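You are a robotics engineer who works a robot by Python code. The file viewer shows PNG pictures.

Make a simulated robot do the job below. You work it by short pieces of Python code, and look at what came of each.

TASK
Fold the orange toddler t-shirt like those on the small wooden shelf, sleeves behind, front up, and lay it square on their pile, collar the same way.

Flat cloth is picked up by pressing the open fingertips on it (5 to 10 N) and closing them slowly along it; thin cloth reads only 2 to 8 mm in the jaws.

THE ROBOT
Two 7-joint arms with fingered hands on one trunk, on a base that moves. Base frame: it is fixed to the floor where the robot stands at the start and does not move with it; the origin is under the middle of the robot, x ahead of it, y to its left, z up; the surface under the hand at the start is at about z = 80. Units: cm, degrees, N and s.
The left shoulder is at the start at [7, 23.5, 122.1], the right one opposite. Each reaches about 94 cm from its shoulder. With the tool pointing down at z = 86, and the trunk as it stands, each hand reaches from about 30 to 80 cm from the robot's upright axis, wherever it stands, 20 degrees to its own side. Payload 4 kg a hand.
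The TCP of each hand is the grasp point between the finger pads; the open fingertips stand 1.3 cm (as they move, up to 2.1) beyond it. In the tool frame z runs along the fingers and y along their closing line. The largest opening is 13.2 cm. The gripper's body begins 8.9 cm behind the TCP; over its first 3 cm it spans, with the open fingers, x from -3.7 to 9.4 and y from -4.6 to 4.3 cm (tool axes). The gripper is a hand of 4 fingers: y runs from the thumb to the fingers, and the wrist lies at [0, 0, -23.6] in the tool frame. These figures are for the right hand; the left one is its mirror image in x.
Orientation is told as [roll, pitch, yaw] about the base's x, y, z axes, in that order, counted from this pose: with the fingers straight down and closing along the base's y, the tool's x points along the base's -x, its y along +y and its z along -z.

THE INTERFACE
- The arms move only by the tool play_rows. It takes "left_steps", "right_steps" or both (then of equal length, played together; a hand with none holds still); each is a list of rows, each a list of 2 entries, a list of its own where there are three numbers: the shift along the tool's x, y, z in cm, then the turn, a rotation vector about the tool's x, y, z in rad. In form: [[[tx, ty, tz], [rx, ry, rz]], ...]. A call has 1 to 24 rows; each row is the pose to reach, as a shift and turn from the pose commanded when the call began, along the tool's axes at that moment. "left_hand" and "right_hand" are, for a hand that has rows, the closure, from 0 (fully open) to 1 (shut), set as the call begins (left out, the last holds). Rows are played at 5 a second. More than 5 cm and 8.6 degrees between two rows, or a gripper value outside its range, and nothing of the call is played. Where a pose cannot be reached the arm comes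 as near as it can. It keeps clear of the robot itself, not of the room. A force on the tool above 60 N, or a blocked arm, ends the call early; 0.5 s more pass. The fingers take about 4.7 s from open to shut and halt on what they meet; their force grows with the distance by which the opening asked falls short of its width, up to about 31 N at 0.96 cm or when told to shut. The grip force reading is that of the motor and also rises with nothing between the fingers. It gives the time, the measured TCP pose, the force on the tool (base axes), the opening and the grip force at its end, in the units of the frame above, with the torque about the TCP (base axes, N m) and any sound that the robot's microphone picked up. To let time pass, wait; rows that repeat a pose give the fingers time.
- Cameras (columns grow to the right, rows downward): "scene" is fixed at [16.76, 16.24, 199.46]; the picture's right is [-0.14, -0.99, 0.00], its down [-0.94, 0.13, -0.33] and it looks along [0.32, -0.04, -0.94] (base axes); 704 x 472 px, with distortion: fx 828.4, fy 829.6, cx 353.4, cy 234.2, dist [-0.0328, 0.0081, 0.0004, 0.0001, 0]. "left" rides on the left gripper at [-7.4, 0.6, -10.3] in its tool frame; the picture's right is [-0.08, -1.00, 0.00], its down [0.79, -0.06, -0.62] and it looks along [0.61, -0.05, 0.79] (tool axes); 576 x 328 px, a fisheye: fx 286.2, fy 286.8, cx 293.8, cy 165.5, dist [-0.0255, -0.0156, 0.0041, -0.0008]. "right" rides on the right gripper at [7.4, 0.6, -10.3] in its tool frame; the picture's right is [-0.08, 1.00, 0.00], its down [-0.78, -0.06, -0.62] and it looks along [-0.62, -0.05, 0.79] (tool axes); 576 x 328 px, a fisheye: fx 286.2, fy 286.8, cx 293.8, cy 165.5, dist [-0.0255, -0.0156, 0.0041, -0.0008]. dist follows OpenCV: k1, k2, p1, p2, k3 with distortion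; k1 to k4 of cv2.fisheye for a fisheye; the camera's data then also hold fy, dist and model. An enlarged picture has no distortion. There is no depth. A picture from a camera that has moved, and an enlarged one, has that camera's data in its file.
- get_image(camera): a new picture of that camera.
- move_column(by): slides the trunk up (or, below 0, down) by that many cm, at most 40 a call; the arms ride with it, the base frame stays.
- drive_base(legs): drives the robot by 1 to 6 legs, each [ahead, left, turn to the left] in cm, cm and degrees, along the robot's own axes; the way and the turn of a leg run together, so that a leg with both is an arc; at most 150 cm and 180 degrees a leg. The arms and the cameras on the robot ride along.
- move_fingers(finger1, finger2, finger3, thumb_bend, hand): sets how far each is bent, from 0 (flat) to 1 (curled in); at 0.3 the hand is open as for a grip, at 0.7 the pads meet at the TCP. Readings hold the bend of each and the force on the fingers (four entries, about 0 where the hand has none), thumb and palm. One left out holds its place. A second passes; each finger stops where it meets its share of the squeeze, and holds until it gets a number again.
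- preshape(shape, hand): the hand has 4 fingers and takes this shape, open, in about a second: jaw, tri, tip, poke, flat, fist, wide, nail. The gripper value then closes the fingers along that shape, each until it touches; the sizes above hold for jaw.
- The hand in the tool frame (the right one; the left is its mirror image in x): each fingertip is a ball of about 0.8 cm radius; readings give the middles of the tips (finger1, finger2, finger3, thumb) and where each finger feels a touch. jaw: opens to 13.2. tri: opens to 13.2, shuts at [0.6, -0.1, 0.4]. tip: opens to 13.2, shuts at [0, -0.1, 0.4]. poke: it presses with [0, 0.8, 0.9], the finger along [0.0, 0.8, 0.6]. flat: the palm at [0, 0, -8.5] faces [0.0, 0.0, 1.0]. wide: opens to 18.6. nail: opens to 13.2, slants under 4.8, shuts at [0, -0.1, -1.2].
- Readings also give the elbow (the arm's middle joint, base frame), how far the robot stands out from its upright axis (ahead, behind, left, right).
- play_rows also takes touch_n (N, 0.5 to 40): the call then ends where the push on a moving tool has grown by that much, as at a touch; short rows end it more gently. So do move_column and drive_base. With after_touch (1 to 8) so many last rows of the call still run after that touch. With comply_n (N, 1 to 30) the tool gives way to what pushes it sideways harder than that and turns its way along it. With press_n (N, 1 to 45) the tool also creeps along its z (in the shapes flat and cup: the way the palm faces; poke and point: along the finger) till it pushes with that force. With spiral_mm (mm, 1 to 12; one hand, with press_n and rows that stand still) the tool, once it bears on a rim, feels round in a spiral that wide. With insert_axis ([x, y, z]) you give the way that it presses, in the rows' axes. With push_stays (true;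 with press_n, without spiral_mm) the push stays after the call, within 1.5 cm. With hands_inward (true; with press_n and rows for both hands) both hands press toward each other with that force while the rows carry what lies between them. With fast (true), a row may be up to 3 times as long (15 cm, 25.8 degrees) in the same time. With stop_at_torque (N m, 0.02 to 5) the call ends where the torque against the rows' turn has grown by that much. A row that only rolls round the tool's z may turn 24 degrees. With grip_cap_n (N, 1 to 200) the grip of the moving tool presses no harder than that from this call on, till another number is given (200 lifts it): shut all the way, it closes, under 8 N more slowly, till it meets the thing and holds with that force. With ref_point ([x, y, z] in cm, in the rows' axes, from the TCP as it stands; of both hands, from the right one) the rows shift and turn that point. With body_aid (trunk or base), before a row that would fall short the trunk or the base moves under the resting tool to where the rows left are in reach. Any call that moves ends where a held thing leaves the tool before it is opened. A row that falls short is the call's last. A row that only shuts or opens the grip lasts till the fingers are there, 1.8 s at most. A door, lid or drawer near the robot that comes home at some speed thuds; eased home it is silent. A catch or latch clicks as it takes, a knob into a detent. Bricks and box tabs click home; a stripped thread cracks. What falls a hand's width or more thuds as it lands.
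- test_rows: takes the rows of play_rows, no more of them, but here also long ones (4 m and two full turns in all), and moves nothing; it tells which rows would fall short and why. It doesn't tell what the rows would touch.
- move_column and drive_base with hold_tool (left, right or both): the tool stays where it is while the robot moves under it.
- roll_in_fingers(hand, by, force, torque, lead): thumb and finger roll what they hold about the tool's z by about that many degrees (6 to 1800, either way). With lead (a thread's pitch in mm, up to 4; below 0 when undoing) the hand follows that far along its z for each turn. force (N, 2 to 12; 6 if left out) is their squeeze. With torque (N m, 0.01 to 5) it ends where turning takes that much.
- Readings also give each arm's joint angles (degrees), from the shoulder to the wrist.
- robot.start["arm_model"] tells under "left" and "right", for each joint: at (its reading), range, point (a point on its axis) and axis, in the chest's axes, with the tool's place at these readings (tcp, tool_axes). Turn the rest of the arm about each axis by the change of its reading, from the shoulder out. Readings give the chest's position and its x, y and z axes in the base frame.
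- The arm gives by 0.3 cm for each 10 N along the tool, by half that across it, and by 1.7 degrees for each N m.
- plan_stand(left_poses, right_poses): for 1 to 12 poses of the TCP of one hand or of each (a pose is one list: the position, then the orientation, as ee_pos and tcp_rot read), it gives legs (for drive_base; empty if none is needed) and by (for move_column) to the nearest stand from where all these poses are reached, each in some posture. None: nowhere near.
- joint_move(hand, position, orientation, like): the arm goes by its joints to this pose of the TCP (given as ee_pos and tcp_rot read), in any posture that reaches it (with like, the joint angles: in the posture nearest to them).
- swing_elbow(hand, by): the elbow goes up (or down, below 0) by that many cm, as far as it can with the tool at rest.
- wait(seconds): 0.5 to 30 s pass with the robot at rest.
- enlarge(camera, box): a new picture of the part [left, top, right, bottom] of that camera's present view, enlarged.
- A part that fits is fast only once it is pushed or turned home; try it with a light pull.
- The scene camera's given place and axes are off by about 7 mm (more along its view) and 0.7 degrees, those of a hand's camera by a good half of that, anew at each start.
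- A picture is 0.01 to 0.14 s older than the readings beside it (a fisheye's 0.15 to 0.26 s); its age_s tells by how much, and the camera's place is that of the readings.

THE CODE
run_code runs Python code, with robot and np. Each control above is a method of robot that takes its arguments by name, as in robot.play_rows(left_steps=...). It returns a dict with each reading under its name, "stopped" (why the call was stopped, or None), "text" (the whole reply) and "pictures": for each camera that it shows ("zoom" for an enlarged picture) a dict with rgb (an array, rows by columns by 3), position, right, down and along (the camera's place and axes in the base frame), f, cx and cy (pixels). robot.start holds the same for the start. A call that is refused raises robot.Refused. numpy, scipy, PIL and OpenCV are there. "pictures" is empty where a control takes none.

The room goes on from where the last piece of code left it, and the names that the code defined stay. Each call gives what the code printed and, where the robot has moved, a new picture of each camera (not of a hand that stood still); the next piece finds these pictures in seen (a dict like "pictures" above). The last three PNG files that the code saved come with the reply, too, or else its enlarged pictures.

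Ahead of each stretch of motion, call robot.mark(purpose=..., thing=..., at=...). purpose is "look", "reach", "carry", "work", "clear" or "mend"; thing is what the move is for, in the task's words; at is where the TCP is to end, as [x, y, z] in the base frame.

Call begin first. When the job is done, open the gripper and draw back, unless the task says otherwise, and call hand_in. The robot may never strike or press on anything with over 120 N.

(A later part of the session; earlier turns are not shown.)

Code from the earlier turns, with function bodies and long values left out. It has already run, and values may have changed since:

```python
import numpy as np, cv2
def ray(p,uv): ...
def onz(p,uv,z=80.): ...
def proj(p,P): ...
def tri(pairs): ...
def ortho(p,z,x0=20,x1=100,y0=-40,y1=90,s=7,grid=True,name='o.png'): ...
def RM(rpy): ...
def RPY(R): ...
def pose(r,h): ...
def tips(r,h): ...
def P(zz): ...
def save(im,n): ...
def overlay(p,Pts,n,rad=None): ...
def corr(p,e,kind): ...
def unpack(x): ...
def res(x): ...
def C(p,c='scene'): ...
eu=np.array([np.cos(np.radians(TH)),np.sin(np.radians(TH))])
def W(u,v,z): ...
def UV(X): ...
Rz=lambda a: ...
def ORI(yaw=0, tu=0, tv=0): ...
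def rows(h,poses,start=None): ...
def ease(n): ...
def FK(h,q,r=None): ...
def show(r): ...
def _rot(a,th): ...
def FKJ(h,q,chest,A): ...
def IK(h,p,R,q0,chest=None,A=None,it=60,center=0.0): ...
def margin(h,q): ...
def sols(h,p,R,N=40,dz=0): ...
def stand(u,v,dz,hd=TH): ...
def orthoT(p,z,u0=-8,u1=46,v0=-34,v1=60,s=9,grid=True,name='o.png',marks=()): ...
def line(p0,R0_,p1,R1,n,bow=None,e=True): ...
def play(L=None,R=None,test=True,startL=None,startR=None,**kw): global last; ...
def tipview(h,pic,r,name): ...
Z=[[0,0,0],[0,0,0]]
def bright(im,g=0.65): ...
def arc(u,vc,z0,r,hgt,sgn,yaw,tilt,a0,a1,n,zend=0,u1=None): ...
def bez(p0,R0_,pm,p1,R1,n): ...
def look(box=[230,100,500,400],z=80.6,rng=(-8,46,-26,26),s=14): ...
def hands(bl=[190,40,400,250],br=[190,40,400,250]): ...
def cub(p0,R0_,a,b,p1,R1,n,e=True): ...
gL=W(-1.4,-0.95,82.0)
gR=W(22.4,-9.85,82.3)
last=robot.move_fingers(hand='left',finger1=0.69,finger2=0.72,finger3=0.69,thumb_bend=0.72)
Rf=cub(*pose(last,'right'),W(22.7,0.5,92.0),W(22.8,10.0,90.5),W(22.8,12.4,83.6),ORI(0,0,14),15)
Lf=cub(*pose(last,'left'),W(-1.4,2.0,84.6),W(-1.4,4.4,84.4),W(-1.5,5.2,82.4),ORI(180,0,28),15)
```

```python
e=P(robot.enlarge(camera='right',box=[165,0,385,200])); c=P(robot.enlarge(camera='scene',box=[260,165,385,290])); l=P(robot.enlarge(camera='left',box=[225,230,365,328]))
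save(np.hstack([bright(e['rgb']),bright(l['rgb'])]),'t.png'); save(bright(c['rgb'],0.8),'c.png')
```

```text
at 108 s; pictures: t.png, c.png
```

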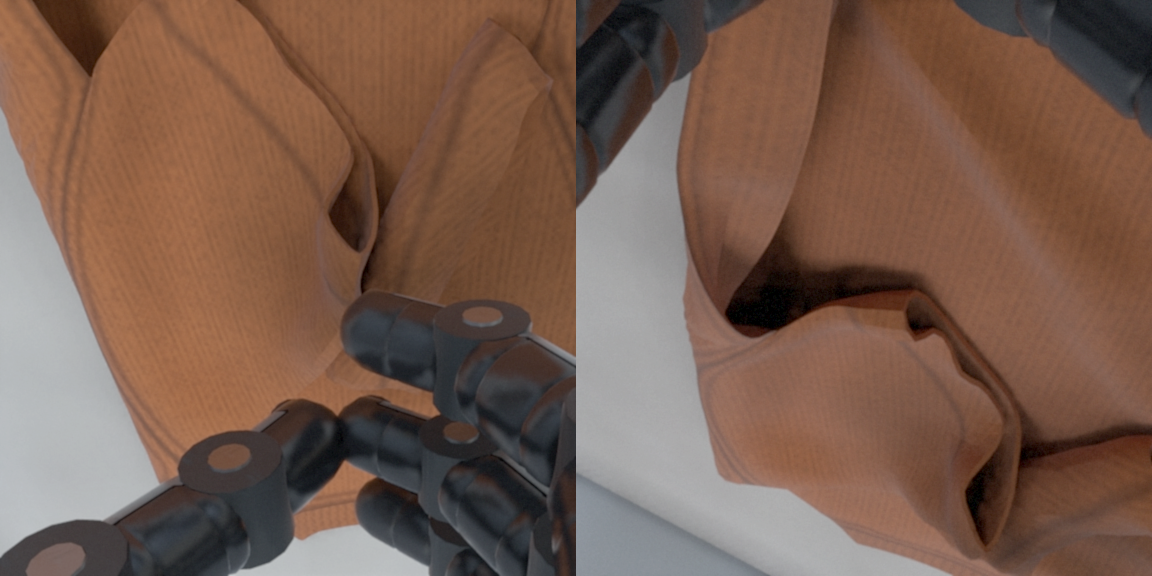

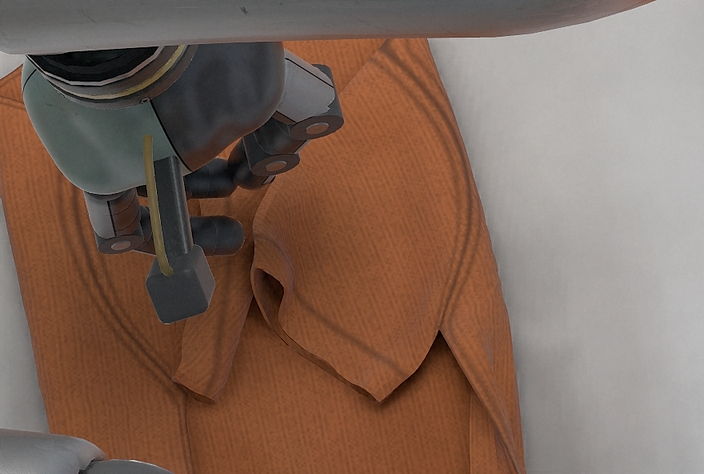

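```python
cc=C(c)
for nm,s_,r_,l_ in [('cuff top',(262,266),(357,252),(988,548)),('cuff kink',(284,290),(329,212),(966,490)),('armpit',(440,329),(91,76),(727,318)),('cuff low',(382,402),None,(915,292))]:
    for pr_ in ([(cc,s_),(e,r_)] if r_ else None,[(cc,s_),(l,(l_[0]-576,l_[1]))],[(e,r_),(l,(l_[0]-576,l_[1]))] if r_ else None):
        if pr_: X,er=tri(pr_); print(nm,UV(X),round(X[2],2),np.round(er,2))
print(UV(onz(e,[(377,225),(362,290),(330,350),(300,390),(315,240)],82.5)))
```

```text
cuff top [20.22  8.6 ] 84.11 [0. 0.]
cuff top [20.64  8.89] 82.89 [0.31 0.31]
cuff top [20.49  8.8 ] 83.04 [0.41 0.41]
cuff kink [19.31  7.94] 83.64 [0.11 0.11]
cuff kink [19.69  8.11] 82.22 [0.16 0.16]
cuff kink [19.71  7.93] 82.31 [0.35 0.35]
armpit [16.38  2.34] 82.94 [0.04 0.04]
armpit [16.44  1.89] 82.32 [0.44 0.44]
armpit [16.48  1.6 ] 82.14 [0.21 0.21]
cuff low [14.73  5.43] 80.53 [0.25 0.25]
[[20.08  8.84]
 [21.79  8.35]
 [23.63  7.27]
 [25.04  6.16]
 [20.42  7.17]]
at 108 s; pictures: none, as the robot has not moved
```

```python
gR=W(21.4,8.0,83.3)
robot.mark(purpose='mend',thing='orange toddler t-shirt, right cuff',at=gR.tolist())
play(line(*pose(last,'left'),W(-1.5,5.0,82.6),ORI(180,0,28),8),bez(*pose(last,'right'),W(21.4,8,87.5),gR,ORI(8,0,0),8),right_hand=0.78)
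e0=P(robot.enlarge(camera='right',box=[190,40,400,250])); save(bright(e0['rgb']),'t.png')
```

```text
t 111.0 stopped None
left uv [-1.6  4.8] z 82.63 rot [27.6, -0.1, -173.4] F [0.4, -0.2, -0.1] gap 1.47 grip 0.0 ff [0.0, 0.0, 0.0, 0.1, 0.0, 0.0] 
   q [87.2, 23.2, -114.0, 131.4, -43.2, -23.4, 94.8] elbow [42.69, 53.39, 119.3] tips [[-2.3, 1.01, 0.47], [-0.1, 0.93, 0.42], [2.32, 0.97, 0.52], [0.05, -0.88, 0.31]]
right uv [21.37  7.91] z 83.27 rot [0.0, 0.1, 14.9] F [-0.1, 0.4, 0.2] gap 2.8 grip 0.0 ff [0.1, 0.0, 0.0, 0.1, 0.0, 0.0] 
   q [102.0, 6.7, -121.9, 88.4, -59.8, 12.6, 74.0] elbow [51.49, -5.6, 127.82] tips [[2.3, 2.15, 0.55], [0.0, 2.19, 0.54], [-2.27, 2.33, 0.61], [-0.01, -2.43, 0.39]]
at 111 s; pictures: scene, right, left, t.png
```

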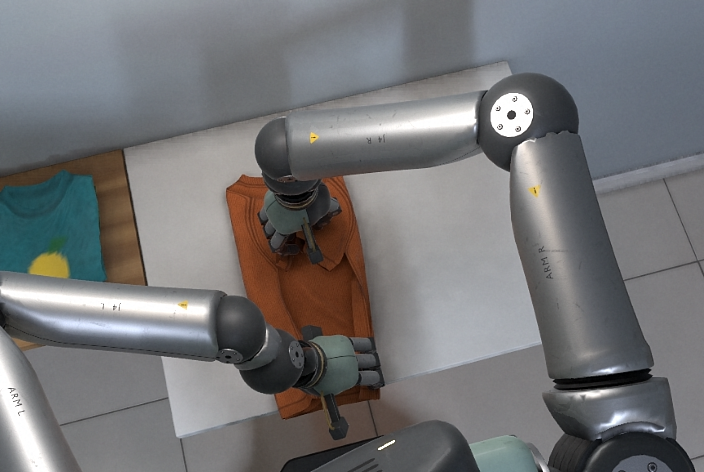

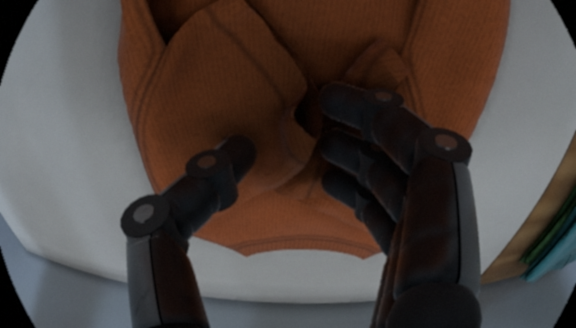

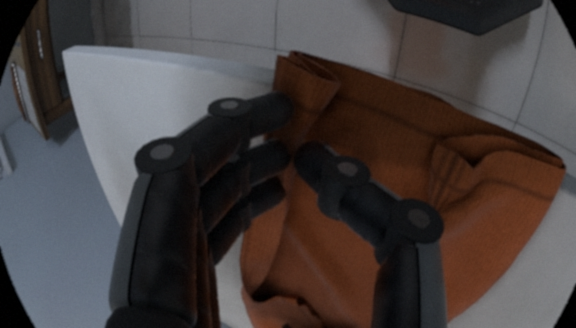

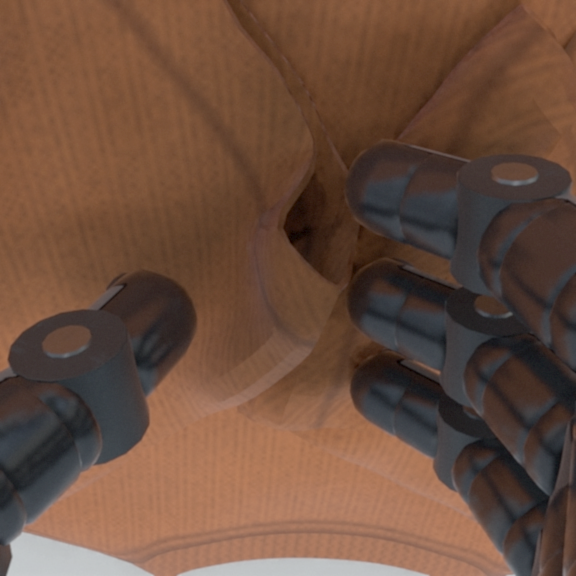

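```python
last=robot.move_fingers(hand='right',finger1=0.68,finger2=0.74,finger3=0.68,thumb_bend=0.74); show(last)
e0=P(robot.enlarge(camera='right',box=[190,40,400,250])); save(bright(e0['rgb']),'c.png')
if last['right_fingertips'][1][1]-last['right_fingertips'][3][1]>1.5:
    robot.mark(purpose='work',thing='orange toddler t-shirt, fold the right side in',at=W(23.2,13.3,83.6).tolist())
    play(None,bez(*pose(last,'right'),W(22.2,10.5,85.3),W(23.2,13.3,83.6),ORI(0,0,10),10))
    look([200,120,470,420],rng=(-10,40,-18,26)); hands([130,0,450,328],[100,0,480,300]);
```

```text
t 112.5 stopped None
left uv [-1.58  4.82] z 82.62 rot [27.6, -0.1, -173.4] F [0.4, -0.1, 0.0] gap 1.47 grip 0.0 ff [0.0, 0.0, 0.0, 0.0, 0.0, 0.0] 
   q [87.2, 23.3, -114.0, 131.4, -43.2, -23.4, 94.8] elbow [42.69, 53.39, 119.3] tips [[-2.3, 1.01, 0.47], [-0.1, 0.93, 0.42], [2.32, 0.97, 0.52], [0.05, -0.88, 0.31]]
right uv [21.34  7.87] z 83.29 rot [0.0, 0.1, 14.9] F [-0.3, 0.4, 0.2] gap 1.57 grip 0.0 ff [0.0, 0.1, 0.0, 0.0, 0.1, 0.1] 
   q [102.0, 6.8, -121.9, 88.5, -59.8, 12.6, 74.0] elbow [51.49, -5.6, 127.82] tips [[2.29, 1.18, 0.47], [0.02, 0.98, 0.43], [-2.31, 1.14, 0.5], [0.01, -0.87, 0.21]]
t 115.1 stopped None
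left uv [-1.57  4.85] z 82.62 rot [27.6, -0.1, -173.4] F [0.2, 0.0, 0.0] gap 1.47 grip 0.0 ff [0.1, 0.0, 0.1, 0.1, 0.0, 0.0] 
   q [87.1, 23.2, -114.1, 131.4, -43.2, -23.4, 94.7] elbow [42.69, 53.39, 119.3] tips [[-2.3, 1.01, 0.47], [-0.1, 0.93, 0.42], [2.32, 0.97, 0.52], [0.05, -0.88, 0.31]]
right uv [23.26 13.28] z 83.65 rot [-9.8, 0.0, 6.7] F [-0.2, 0.2, 0.0] gap 1.58 grip 0.1 ff [0.1, 0.0, 0.0, 0.1, 0.1, 0.0] 
   q [100.2, -12.2, -124.7, 67.1, -69.2, 21.2, 79.1] elbow [48.89, 5.5, 126.38] tips [[2.29, 1.18, 0.47], [0.02, 0.98, 0.43], [-2.31, 1.14, 0.5], [0.04, -0.85, 0.27]]
at 115 s; pictures: scene, right, c.png, o.png, t.png
```

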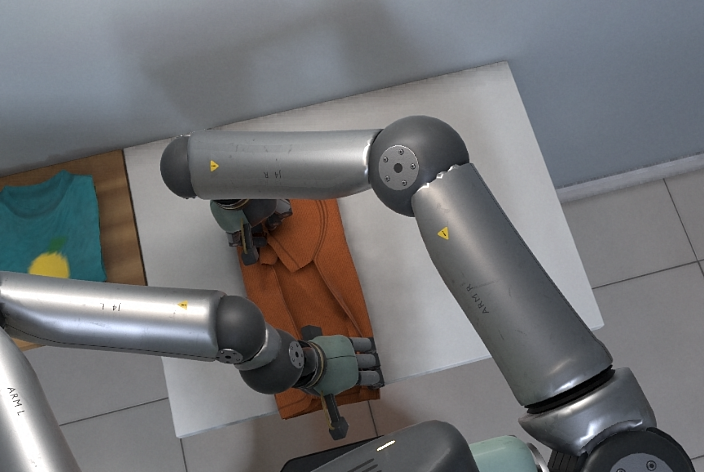

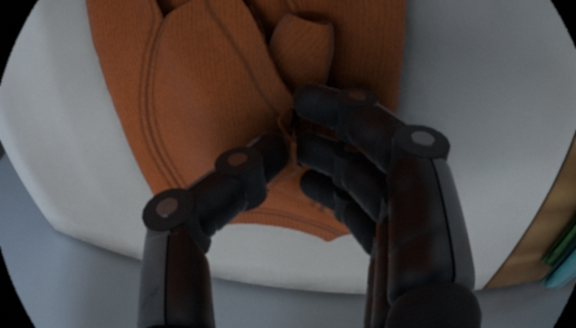

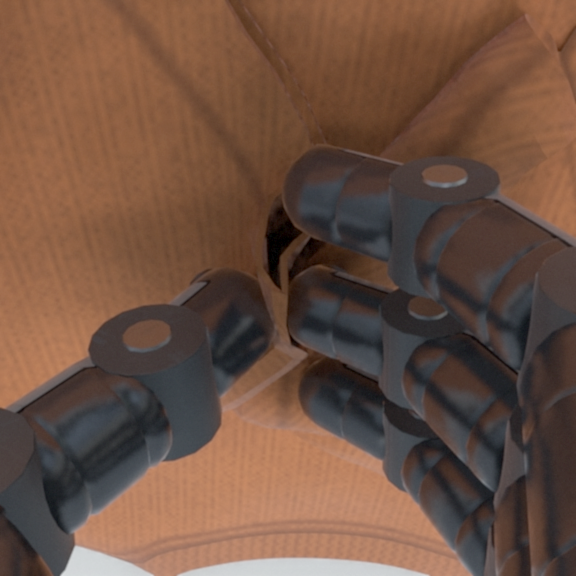

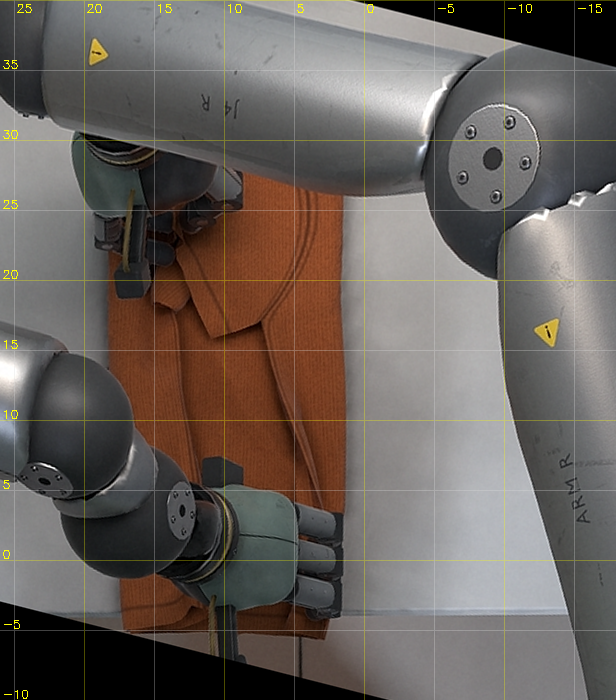

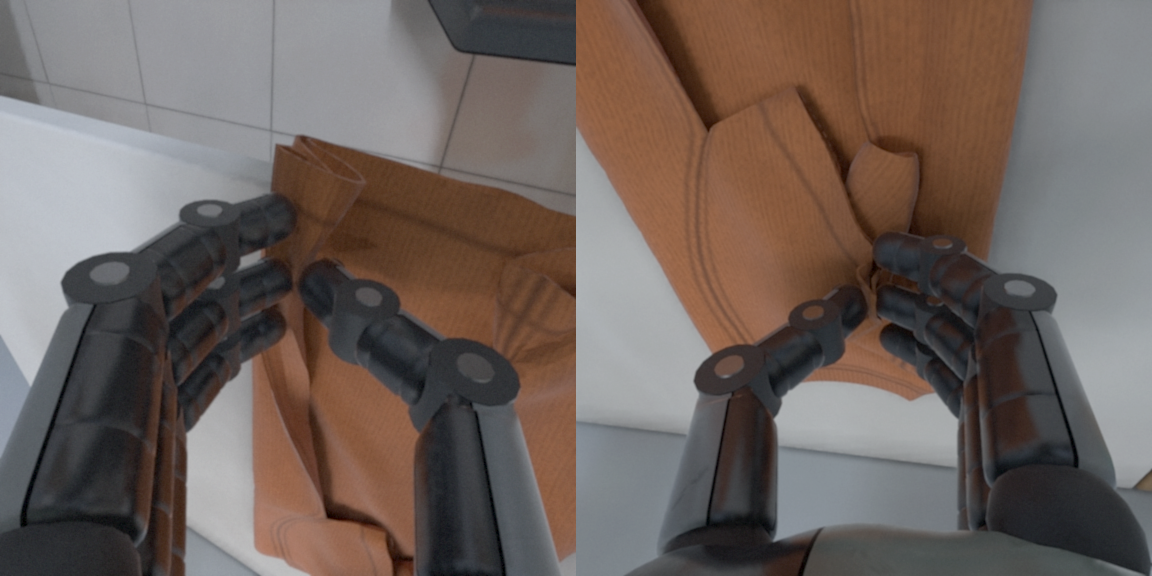

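```python
robot.mark(purpose='clear',thing='orange toddler t-shirt, right flap',at=W(0,14,90).tolist())
pr,Rr=pose(last,'right')
L=line(*pose(last,'left'),W(-1.8,10.6,82.35),ORI(180,0,5),10,e=False)+cub(W(-1.8,10.6,82.35),ORI(180,0,5),W(-1.8,12,84),W(0,17,89),W(6,23,92),ORI(180),8)
R=[(pr,Rr)]*1+line(pr,Rr,W(23.5,15.0,84.3),ORI(0,0,5),4,e=False)+cub(W(23.5,15.0,84.3),ORI(0,0,5),W(23.5,16,90),W(25,6,93),W(26,-4,92),ORI(0),13)
play(L,R,left_hand=0.82,right_hand=0.84)
look([200,120,470,420],rng=(-10,40,-14,30)); hands([0,0,450,328],[130,0,576,300]);
```

```text
t 119.5 stopped None
left uv [ 5.91 23.06] z 91.91 rot [0.4, -0.1, -172.9] F [-0.1, 0.0, -0.2] gap 2.34 grip 0.1 ff [0.0, 0.0, 0.1, 0.0, 0.0, 0.0] 
   q [112.5, 32.9, -113.2, 133.6, -69.3, 6.3, 98.1] elbow [38.02, 58.21, 132.9] tips [[-2.24, 2.02, 0.5], [-0.03, 2.0, 0.46], [2.23, 2.03, 0.65], [0.04, -2.19, 0.43]]
right uv [25.99 -4.  ] z 91.99 rot [-0.4, -0.2, 7.0] F [-0.1, 0.4, -0.1] gap 2.06 grip 0.1 ff [0.1, 0.0, 0.0, 0.0, 0.0, 0.1] 
   q [111.8, 21.6, -122.4, 90.7, -65.9, 19.3, 67.6] elbow [49.69, -14.71, 133.01] tips [[2.39, 1.88, 0.52], [-0.02, 1.91, 0.51], [-2.29, 1.76, 0.5], [0.03, -1.97, 0.34]]
at 119 s; pictures: scene, right, left, o.png, t.png
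```

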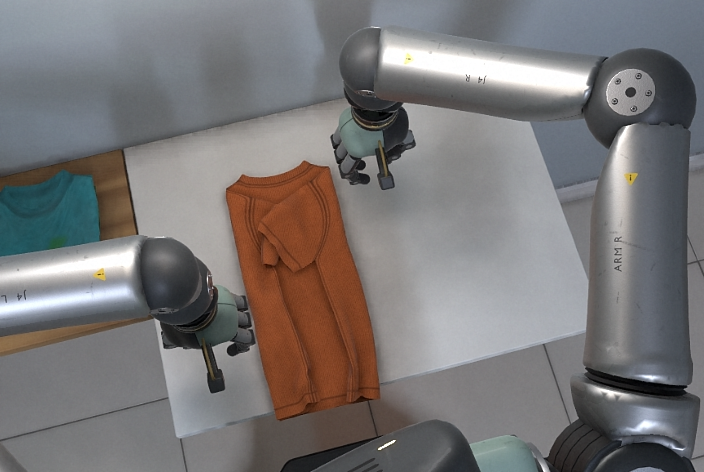

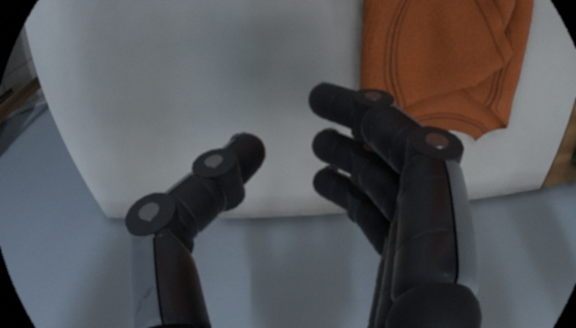

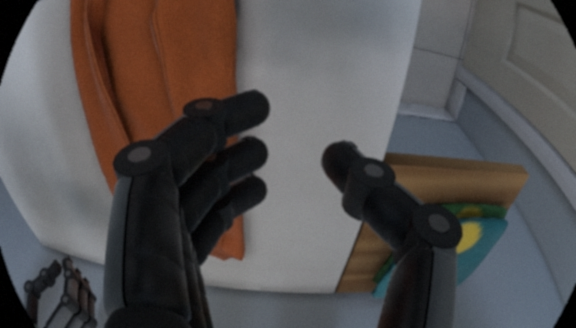

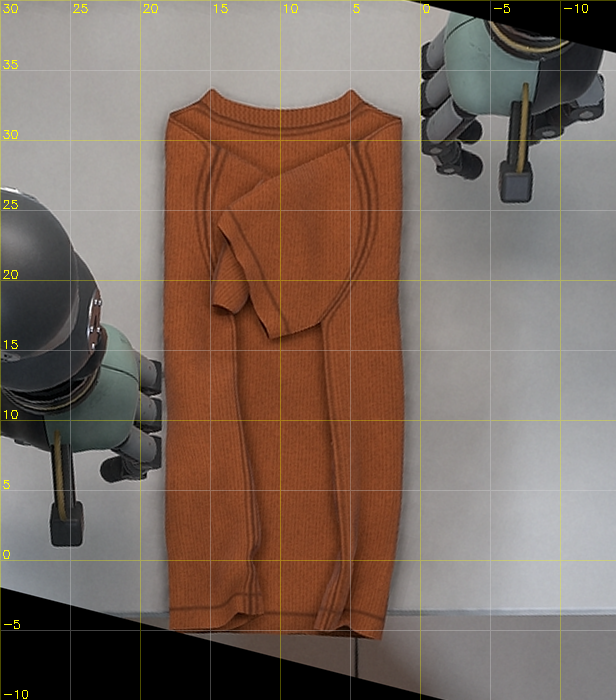

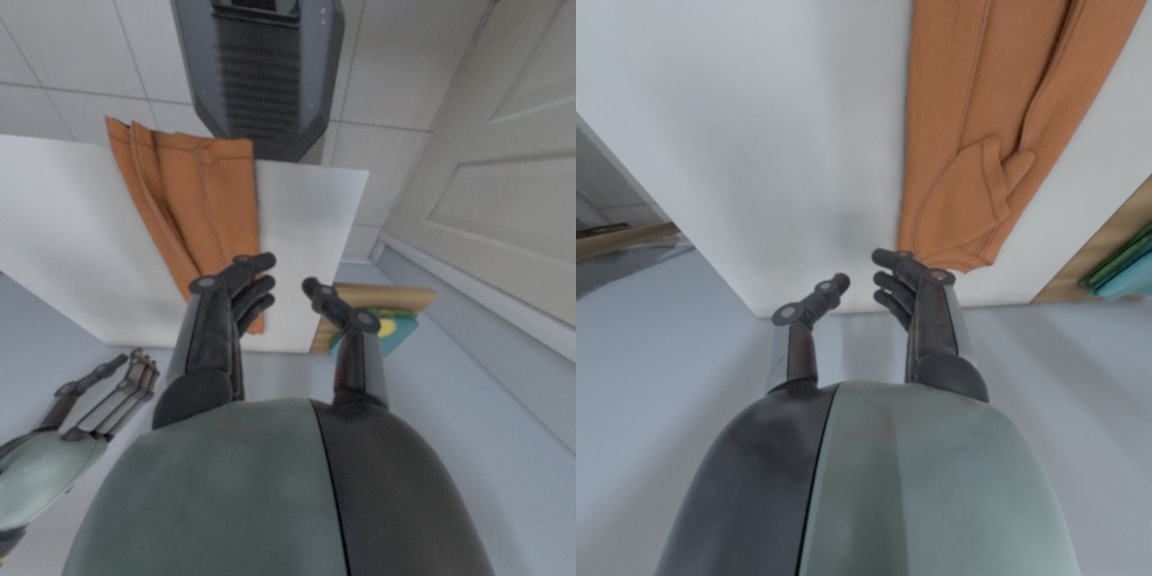

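```python
VC=9.8; HS=6.4
def pair(u,z,tu,out=4,vc=VC,hs=HS,dzL=-0.75,dvL=0.3):
    return (W(u,vc+hs+dvL,z+dzL),ORI(90,tu,out)),(W(u,vc-hs,z),ORI(90,tu,-out))
hl,hr=pair(30.3,85.5,5)
L=cub(*pose(last,'left'),W(14,24,93),W(28,19,91),*hl,14); R=cub(*pose(last,'right'),W(28,-3,91),W(30,1,89),*hr,14)
print(robot.test_rows(left_steps=rows('left',L),right_steps=rows('right',R))['text'])
seq=[L[4],L[9],hl],[R[4],R[9],hr]
for u,z,tu in [(30.3,82,5),(34,83,0),(28,94,-5),(17,98,-12),(6,94,-20),(1,84,-25),(-4.5,83.8,-5)]:
    a,b=pair(u,z,tu); seq[0].append(a); seq[1].append(b)
print(robot.test_rows(left_steps=rows('left',seq[0]),right_steps=rows('right',seq[1]))['text'])
```

```text
every row is in reach
left fingertips at the last pose, as now bent (base frame): [[65.8, 30.1, 84.4], [66.1, 27.9, 84.6], [66.4, 25.6, 84.6], [70.3, 28.4, 84.3]]
right fingertips at the last pose, as now bent (base frame): [[68.1, 12.7, 85.1], [67.7, 15.0, 85.3], [67.6, 17.3, 85.4], [71.6, 15.4, 85.0]]
right hand would fall short: row 9, 10 (row 9: joint 4, 5 at its end (1 is at the shoulder); short by 8.7 cm and 5.0 degrees; another posture of the arm reaches the last pose; with body_aid the robot looks for a place from which the rows are in reach)
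left fingertips at the last pose, as now bent (base frame): [[31.4, 26.0, 82.2], [31.7, 23.7, 82.3], [31.9, 21.4, 82.4], [35.8, 24.2, 82.8]]
right fingertips at the last pose, as now bent (base frame): [[33.6, 8.6, 83.1], [33.2, 10.9, 83.2], [33.1, 13.2, 83.4], [37.1, 11.3, 83.7]]
at 119 s; pictures: scene
```

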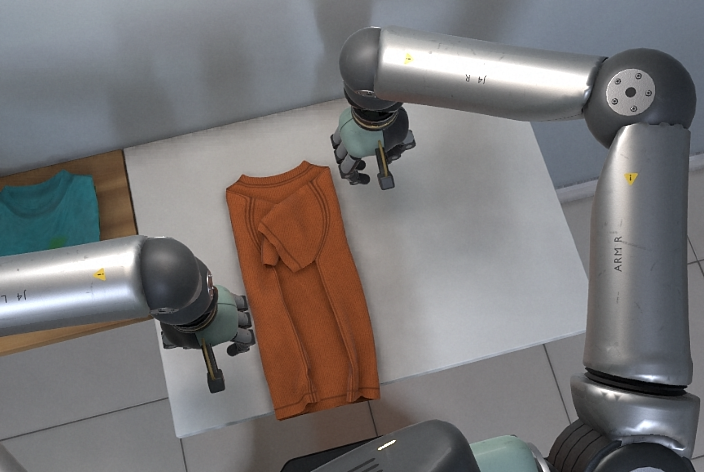

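```python
ch0=np.array(last['chest position']); A0=np.array(last['chest axes']).T; print(UV(ch0))
for back,dz in [(0,0),(0,10),(10,0)]:
  for u,tu in [(2,-25),(2,-15),(2,-8),(-3.5,0),(-3.5,-5)]:
    a,b=pair(u,84,tu); o=[]
    for h,ps_ in (('left',a),('right',b)):
        q,e,ps=IK(h,*ps_,[100,20,-112,125,-65,-10,20],ch0+np.r_[-back*eu,dz],A0,it=80,center=8); o+=[round(e,2),round(margin(h,q)),q.round()]
    print(back,dz,u,tu,o)
```

```text
[-31.24   9.81]
0 0 2 -25 [np.float64(0.0), 2, array([ 103.,   -2., -128.,  142.,  -72.,  -40.,   51.]), np.float64(0.0), 2, array([ 105.,   -3., -127.,  142.,  -71.,  -38.,   53.])]
0 0 2 -15 [np.float64(0.0), 6, array([ 100.,   13., -120.,  138.,  -68.,  -29.,   31.]), np.float64(0.0), 5, array([ 102.,   12., -120.,  139.,  -68.,  -27.,   33.])]
0 0 2 -8 [np.float64(0.0), 9, array([  98.,   19., -116.,  135.,  -67.,  -20.,   22.]), np.float64(0.0), 8, array([  99.,   18., -116.,  136.,  -67.,  -19.,   23.])]
0 0 -3.5 0 [np.float64(0.0), 6, array([  97.,   19., -115.,  138.,  -66.,  -15.,   25.]), np.float64(0.0), 5, array([  98.,   18., -115.,  139.,  -65.,  -13.,   27.])]
0 0 -3.5 -5 [np.float64(0.0), 3, array([  98.,   14., -118.,  141.,  -66.,  -21.,   31.]), np.float64(0.0), 2, array([ 100.,   14., -117.,  142.,  -66.,  -19.,   33.])]
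0 10 2 -25 [np.float64(0.0), 9, array([  78.,    9., -127.,  127.,  -75.,  -56.,   31.]), np.float64(0.0), 9, array([  81.,    6., -129.,  128.,  -75.,  -54.,   36.])]
0 10 2 -15 [np.float64(0.0), 15, array([  77.,   19., -119.,  125.,  -69.,  -44.,   13.]), np.float64(0.0), 15, array([  79.,   18., -120.,  126.,  -69.,  -43.,   16.])]
0 10 2 -8 [np.float64(0.0), 17, array([  77.,   22., -116.,  123.,  -67.,  -34.,    6.]), np.float64(0.0), 17, array([  79.,   21., -116.,  124.,  -67.,  -33.,    9.])]
0 10 -3.5 0 [np.float64(0.0), 17, array([  77.,   21., -116.,  126.,  -67.,  -29.,   10.]), np.float64(0.0), 17, array([  78.,   21., -117.,  127.,  -67.,  -28.,   13.])]
0 10 -3.5 -5 [np.float64(0.0), 16, array([  77.,   19., -119.,  128.,  -68.,  -36.,   15.]), np.float64(0.0), 15, array([  79.,   18., -119.,  129.,  -68.,  -35.,   18.])]
10 0 2 -25 [np.float64(0.0), 15, array([  96.,   19., -118.,  128.,  -69.,  -36.,   16.]), np.float64(0.0), 15, array([  98.,   18., -118.,  128.,  -69.,  -35.,   18.])]
10 0 2 -15 [np.float64(0.0), 18, array([  96.,   23., -114.,  123.,  -66.,  -22.,    6.]), np.float64(0.0), 17, array([  97.,   23., -114.,  124.,  -67.,  -21.,    8.])]
10 0 2 -8 [np.float64(0.0), 18, array([  96.,   24., -113.,  118.,  -66.,  -13.,    2.]), np.float64(0.0), 18, array([  97.,   24., -113.,  119.,  -66.,  -12.,    3.])]
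10 0 -3.5 0 [np.float64(0.0), 18, array([  96.,   24., -113.,  123.,  -66.,   -6.,    6.]), np.float64(0.0), 18, array([  98.,   24., -113.,  123.,  -66.,   -5.,    7.])]
10 0 -3.5 -5 [np.float64(0.0), 18, array([  97.,   23., -114.,  126.,  -66.,  -13.,    9.]), np.float64(0.0), 17, array([  98.,   23., -114.,  127.,  -66.,  -12.,   11.])]
at 119 s; pictures: none, as the robot has not moved
```

```python
robot.mark(purpose='reach',thing='orange toddler t-shirt, shoulders',at=hr[0].tolist())
play(L,R,left_hand=0.82,right_hand=0.82)
a,b=hands([150,20,430,290],[150,20,430,290])
a1=orthoT(a,80.4,22,38,8,24,36,name=None,marks=UV(tips(last,'left'))); b1=orthoT(b,81.0,22,38,-4,12,36,name=None,marks=UV(tips(last,'right'))); save(bright(np.hstack([a1,b1])),'h.png')
```

```text
t 123.2 stopped None
left uv [30.38 16.45] z 84.93 rot [4.9, 3.8, 97.1] F [0.2, 0.2, -0.1] gap 2.34 grip 0.0 ff [0.1, 0.0, 0.0, 0.0, 0.1, 0.0] 
   q [101.9, 4.7, -129.4, 65.2, -57.2, 32.0, -25.7] elbow [45.5, 43.01, 127.4] tips [[-2.24, 2.02, 0.5], [-0.03, 2.0, 0.46], [2.23, 2.03, 0.65], [0.04, -2.19, 0.43]]
right uv [30.35  3.39] z 85.6 rot [5.0, -4.3, 96.4] F [0.1, 0.4, -0.2] gap 2.34 grip 0.0 ff [0.1, 0.1, 0.0, 0.0, 0.0, 0.0] 
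   q [101.9, 6.1, -127.3, 65.7, -59.0, 31.3, -26.5] elbow [51.49, -5.4, 127.5] tips [[2.23, 1.99, 0.51], [-0.07, 2.0, 0.52], [-2.3, 1.96, 0.63], [0.07, -2.12, 0.39]]
at 123 s; pictures: scene, right, left, t.png, h.png
```

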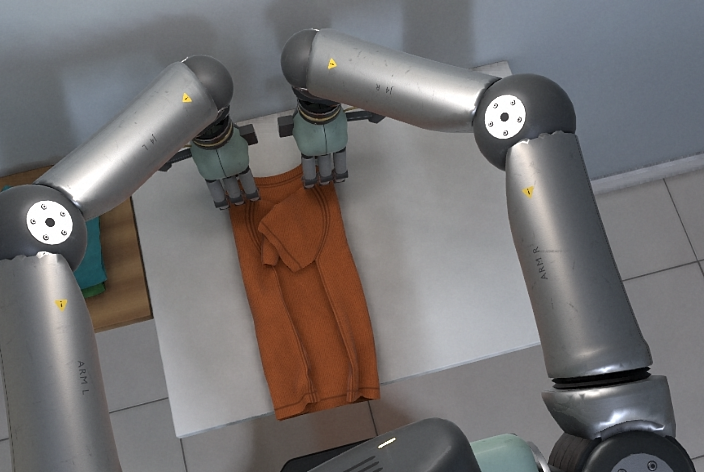

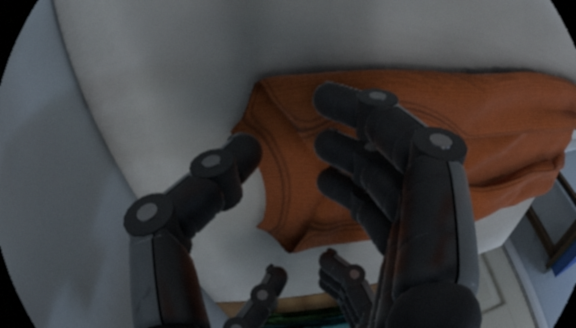

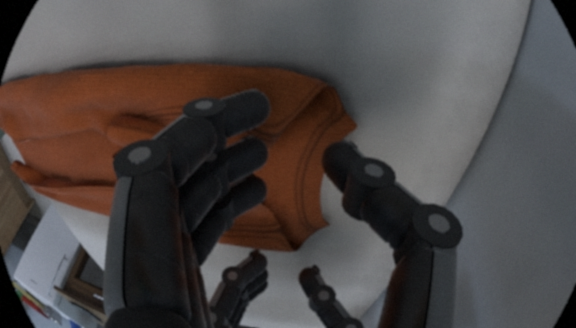

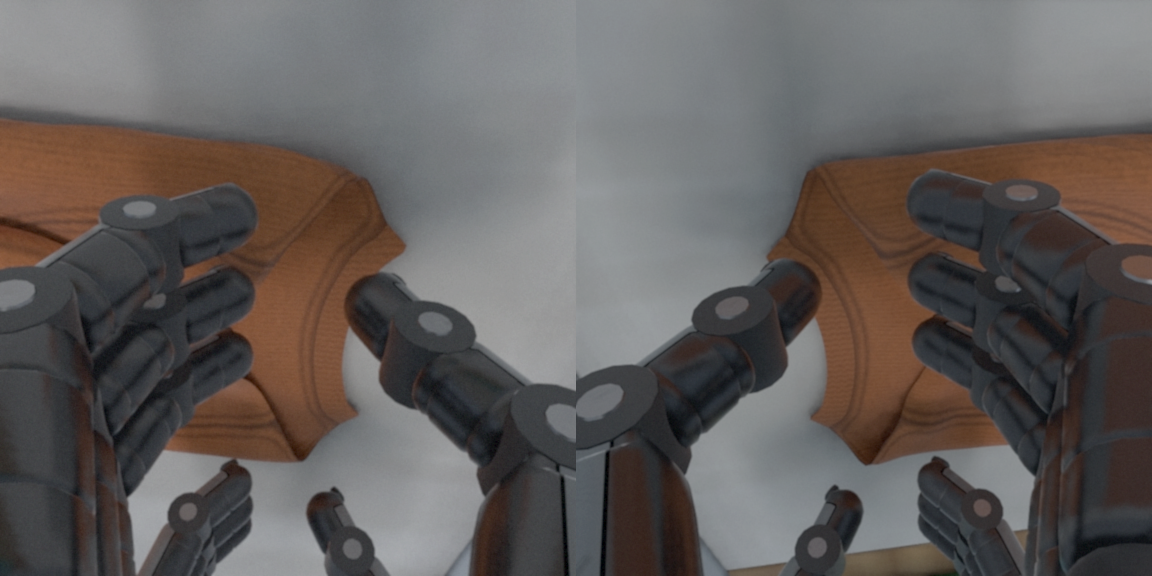

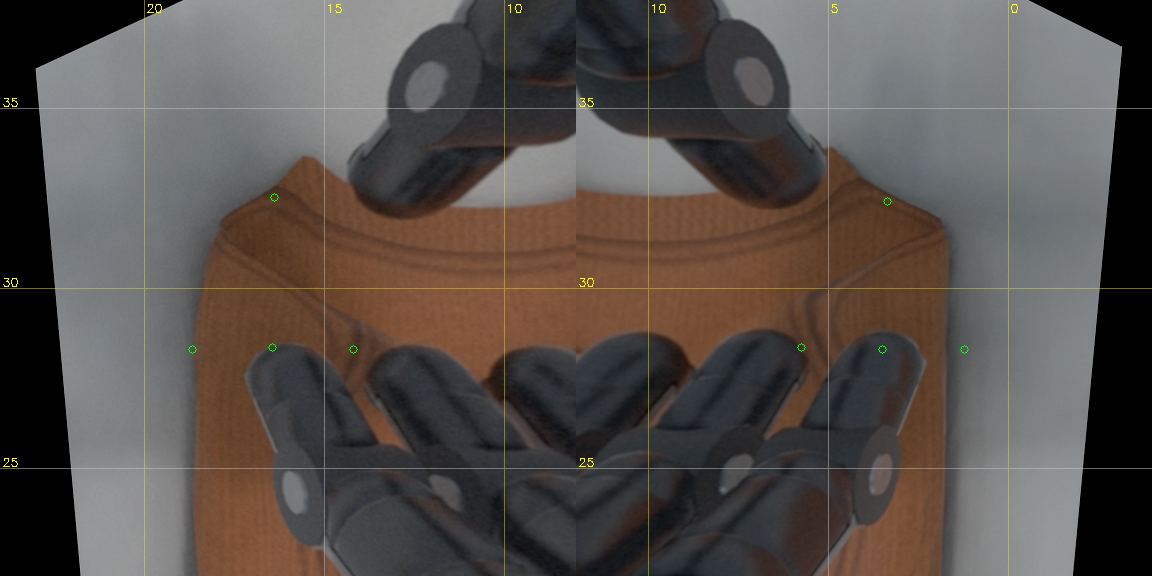

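```python
a,b=pair(30.5,82.5,5,vc=9.85,hs=6.3)
play(line(*pose(last,'left'),*a,4),line(*pose(last,'right'),*b,4))
last=robot.play_rows(left_steps=[Z]*6,right_steps=[Z]*6,press_n=7); show(last)
a0,b0=hands(); im0=np.hstack([bright(a0['rgb']),bright(b0['rgb'])]); save(im0,'before.png')
robot.mark(purpose='work',thing='orange toddler t-shirt, pinch the shoulders',at=last['right_ee_pos'])
last=robot.move_fingers(hand='right',finger1=0.68,finger2=0.73,finger3=0.68,thumb_bend=0.73)
last=robot.move_fingers(hand='left',finger1=0.68,finger2=0.73,finger3=0.68,thumb_bend=0.73); show(last)
hands();
```

```text
t 124.5 stopped None
left uv [30.47 16.48] z 81.73 rot [4.8, 3.8, 97.1] F [0.1, 0.1, 0.2] gap 2.34 grip 0.0 ff [0.0, 0.1, 0.1, 0.0, 0.1, 0.0] 
   q [96.9, 4.3, -127.3, 61.2, -58.5, 28.9, -28.7] elbow [45.89, 42.79, 124.52] tips [[-2.24, 2.02, 0.5], [-0.03, 2.0, 0.46], [2.23, 2.03, 0.65], [0.04, -2.19, 0.43]]
right uv [30.5   3.54] z 82.52 rot [5.1, -4.4, 96.9] F [-0.2, 0.3, 0.2] gap 2.34 grip 0.1 ff [0.1, 0.0, 0.1, 0.1, 0.0, 0.0] 
   q [97.8, 5.1, -127.1, 62.1, -58.6, 29.6, -28.5] elbow [51.7, -4.71, 125.1] tips [[2.23, 1.99, 0.51], [-0.07, 2.0, 0.52], [-2.3, 1.96, 0.63], [0.07, -2.12, 0.39]]
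t 126.2 stopped None
left uv [30.49 16.42] z 81.26 rot [4.8, 4.2, 97.1] F [0.1, 1.5, 7.5] gap 2.37 grip 0.1 ff [0.0, 0.0, 0.0, 0.1, 0.0, 0.1] 
   q [96.1, 4.1, -127.5, 60.2, -58.0, 29.0, -29.1] elbow [45.89, 42.69, 124.11] tips [[-2.24, 2.02, 0.5], [-0.03, 2.0, 0.46], [2.23, 2.03, 0.65], [-0.01, -2.1, 0.27]]
right uv [30.45  3.58] z 82.11 rot [4.9, -3.9, 96.8] F [0.3, 0.2, 8.3] gap 2.34 grip 0.1 ff [0.0, 0.0, 0.1, 0.0, 6.4, 0.0] 
   q [97.2, 4.3, -127.5, 61.1, -58.5, 29.4, -28.6] elbow [51.7, -4.18, 124.7] tips [[2.23, 1.99, 0.51], [-0.07, 2.0, 0.52], [-2.3, 1.96, 0.63], [0.0, -2.09, 0.33]]
t 128.2 stopped None
left uv [30.38 16.32] z 81.25 rot [5.1, 4.2, 97.1] F [-1.6, -0.2, 6.9] gap 1.58 grip 0.0 ff [0.0, 0.1, 0.0, 0.0, 0.0, 0.1] 
   q [96.1, 3.9, -127.5, 60.0, -58.1, 29.4, -29.2] elbow [45.91, 42.6, 124.01] tips [[-2.28, 1.33, 0.4], [0.03, 1.0, 0.36], [2.26, 1.16, 0.55], [-0.02, -0.76, 0.23]]
right uv [30.47  3.59] z 82.01 rot [5.2, -4.0, 96.9] F [0.9, 0.9, 5.6] gap 1.44 grip 0.2 ff [0.0, 0.0, 0.0, 0.0, 0.0, 0.1] 
   q [97.1, 4.2, -127.6, 60.8, -58.6, 29.8, -28.8] elbow [51.7, -4.2, 124.61] tips [[2.36, 1.09, 0.61], [0.03, 0.94, 0.49], [-2.25, 1.2, 0.66], [-0.02, -0.7, 0.3]]
at 128 s; pictures: scene, right, left, before.png, t.png
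```

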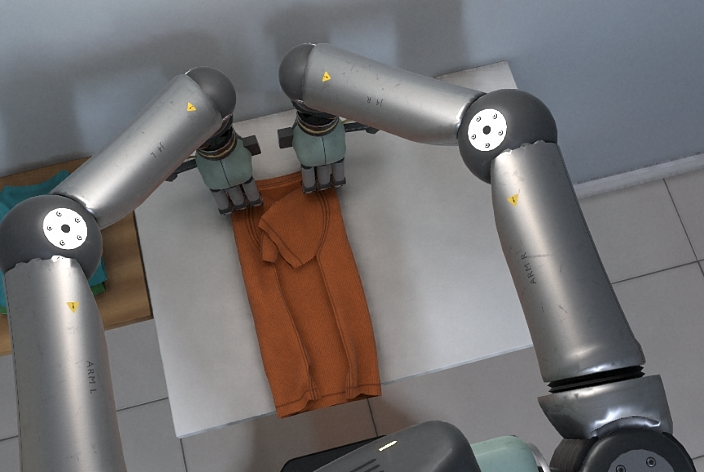

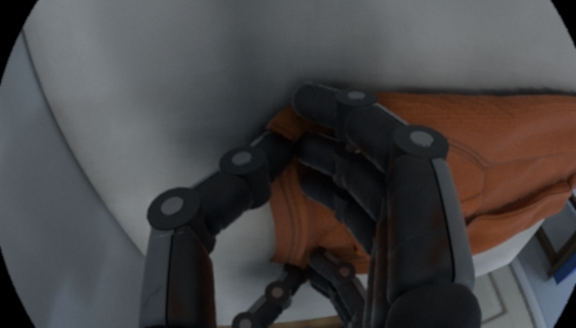

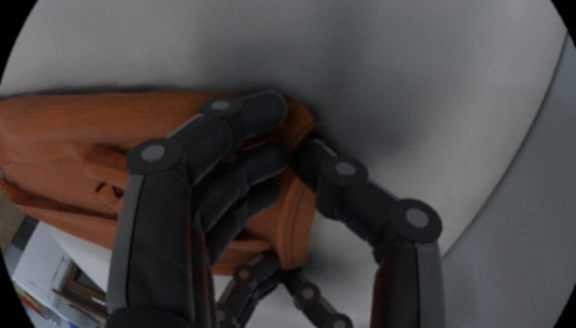

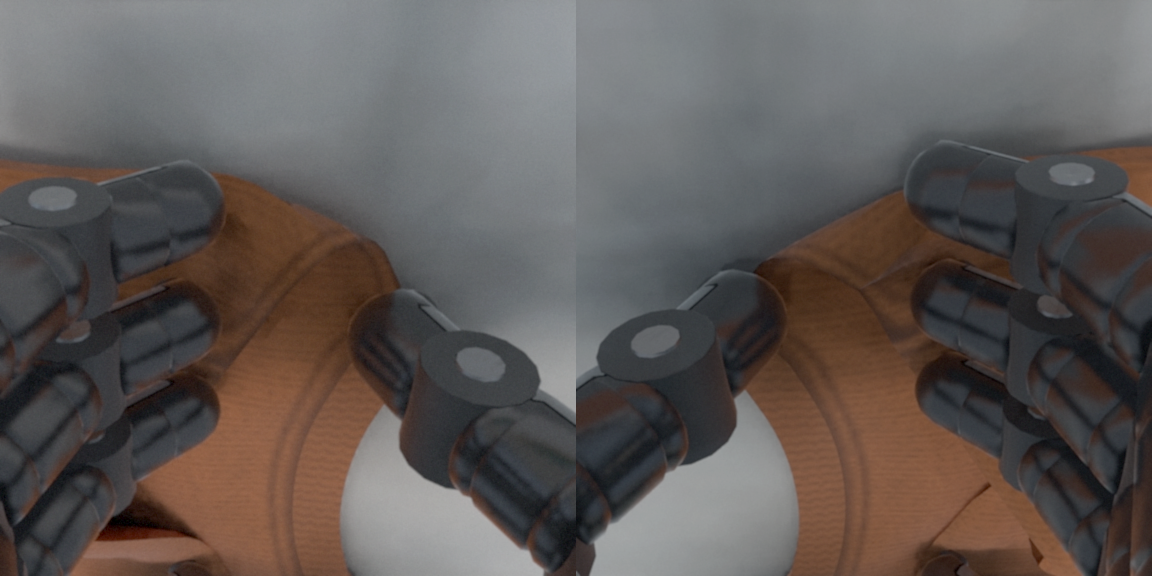

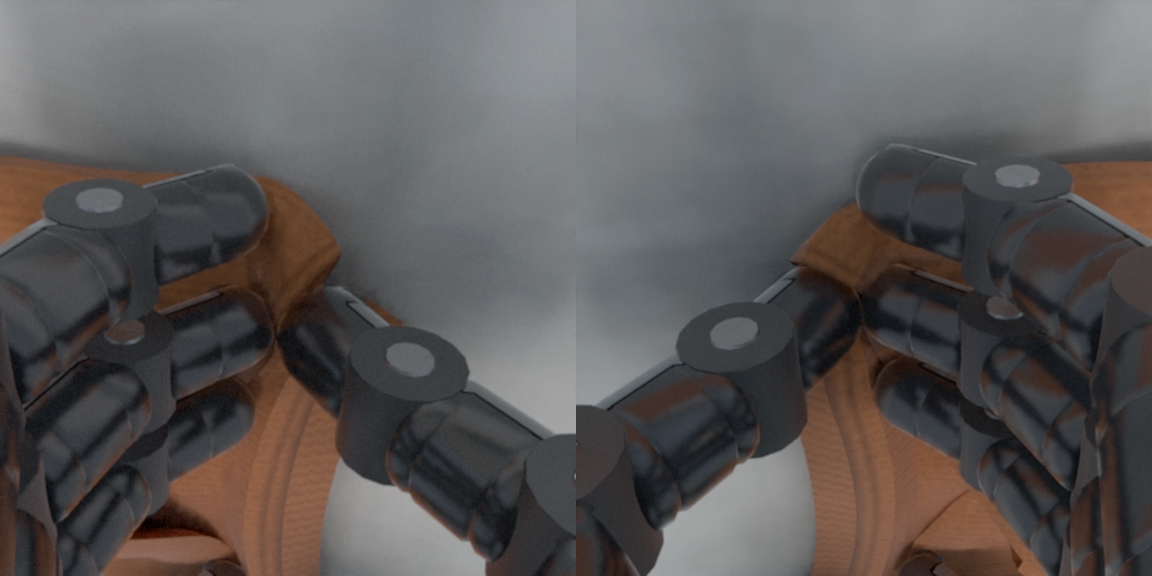

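```python
robot.mark(purpose='mend',thing='orange toddler t-shirt, shoulders',at=W(30.2,3.6,82).tolist())
a,b=pair(30.1,83.6,5,vc=9.85,hs=6.3)
pl,Rl=pose(last,'left'); pr,Rr=pose(last,'right')
play(bez(pl,Rl,pl+[0,0,1.6],*a,5),bez(pr,Rr,pr+[0,0,1.6],*b,5),left_hand=0.77,right_hand=0.77)
a,b=hands([150,20,430,290],[150,20,430,290])
a1=orthoT(a,80.4,22,38,8,24,36,name=None,marks=UV(tips(last,'left'))); b1=orthoT(b,81.0,22,38,-4,12,36,name=None,marks=UV(tips(last,'right'))); save(bright(np.hstack([a1,b1])),'h.png')
```

```text
t 129.7 stopped None
left uv [30.12 16.56] z 82.49 rot [4.9, 3.8, 97.1] F [0.2, 0.1, -0.2] gap 3.18 grip 0.0 ff [0.0, 0.1, 0.0, 0.2, 0.0, 0.0] 
   q [97.8, 5.2, -126.6, 63.0, -59.2, 28.5, -28.3] elbow [45.82, 43.3, 125.12] tips [[-2.31, 2.31, 0.55], [0.02, 2.34, 0.46], [2.37, 2.28, 0.45], [0.02, -2.48, 0.27]]
right uv [30.1   3.54] z 83.4 rot [4.8, -3.8, 96.9] F [0.0, 0.5, 0.0] gap 2.91 grip 0.0 ff [0.0, 0.0, 0.1, 0.1, 0.0, 0.0] 
   q [98.9, 5.7, -126.3, 64.3, -59.5, 28.6, -27.6] elbow [51.7, -4.99, 125.8] tips [[2.3, 2.29, 0.63], [-0.04, 2.38, 0.49], [-2.28, 2.28, 0.59], [-0.05, -2.42, 0.42]]
at 130 s; pictures: scene, right, left, t.png, h.png
```

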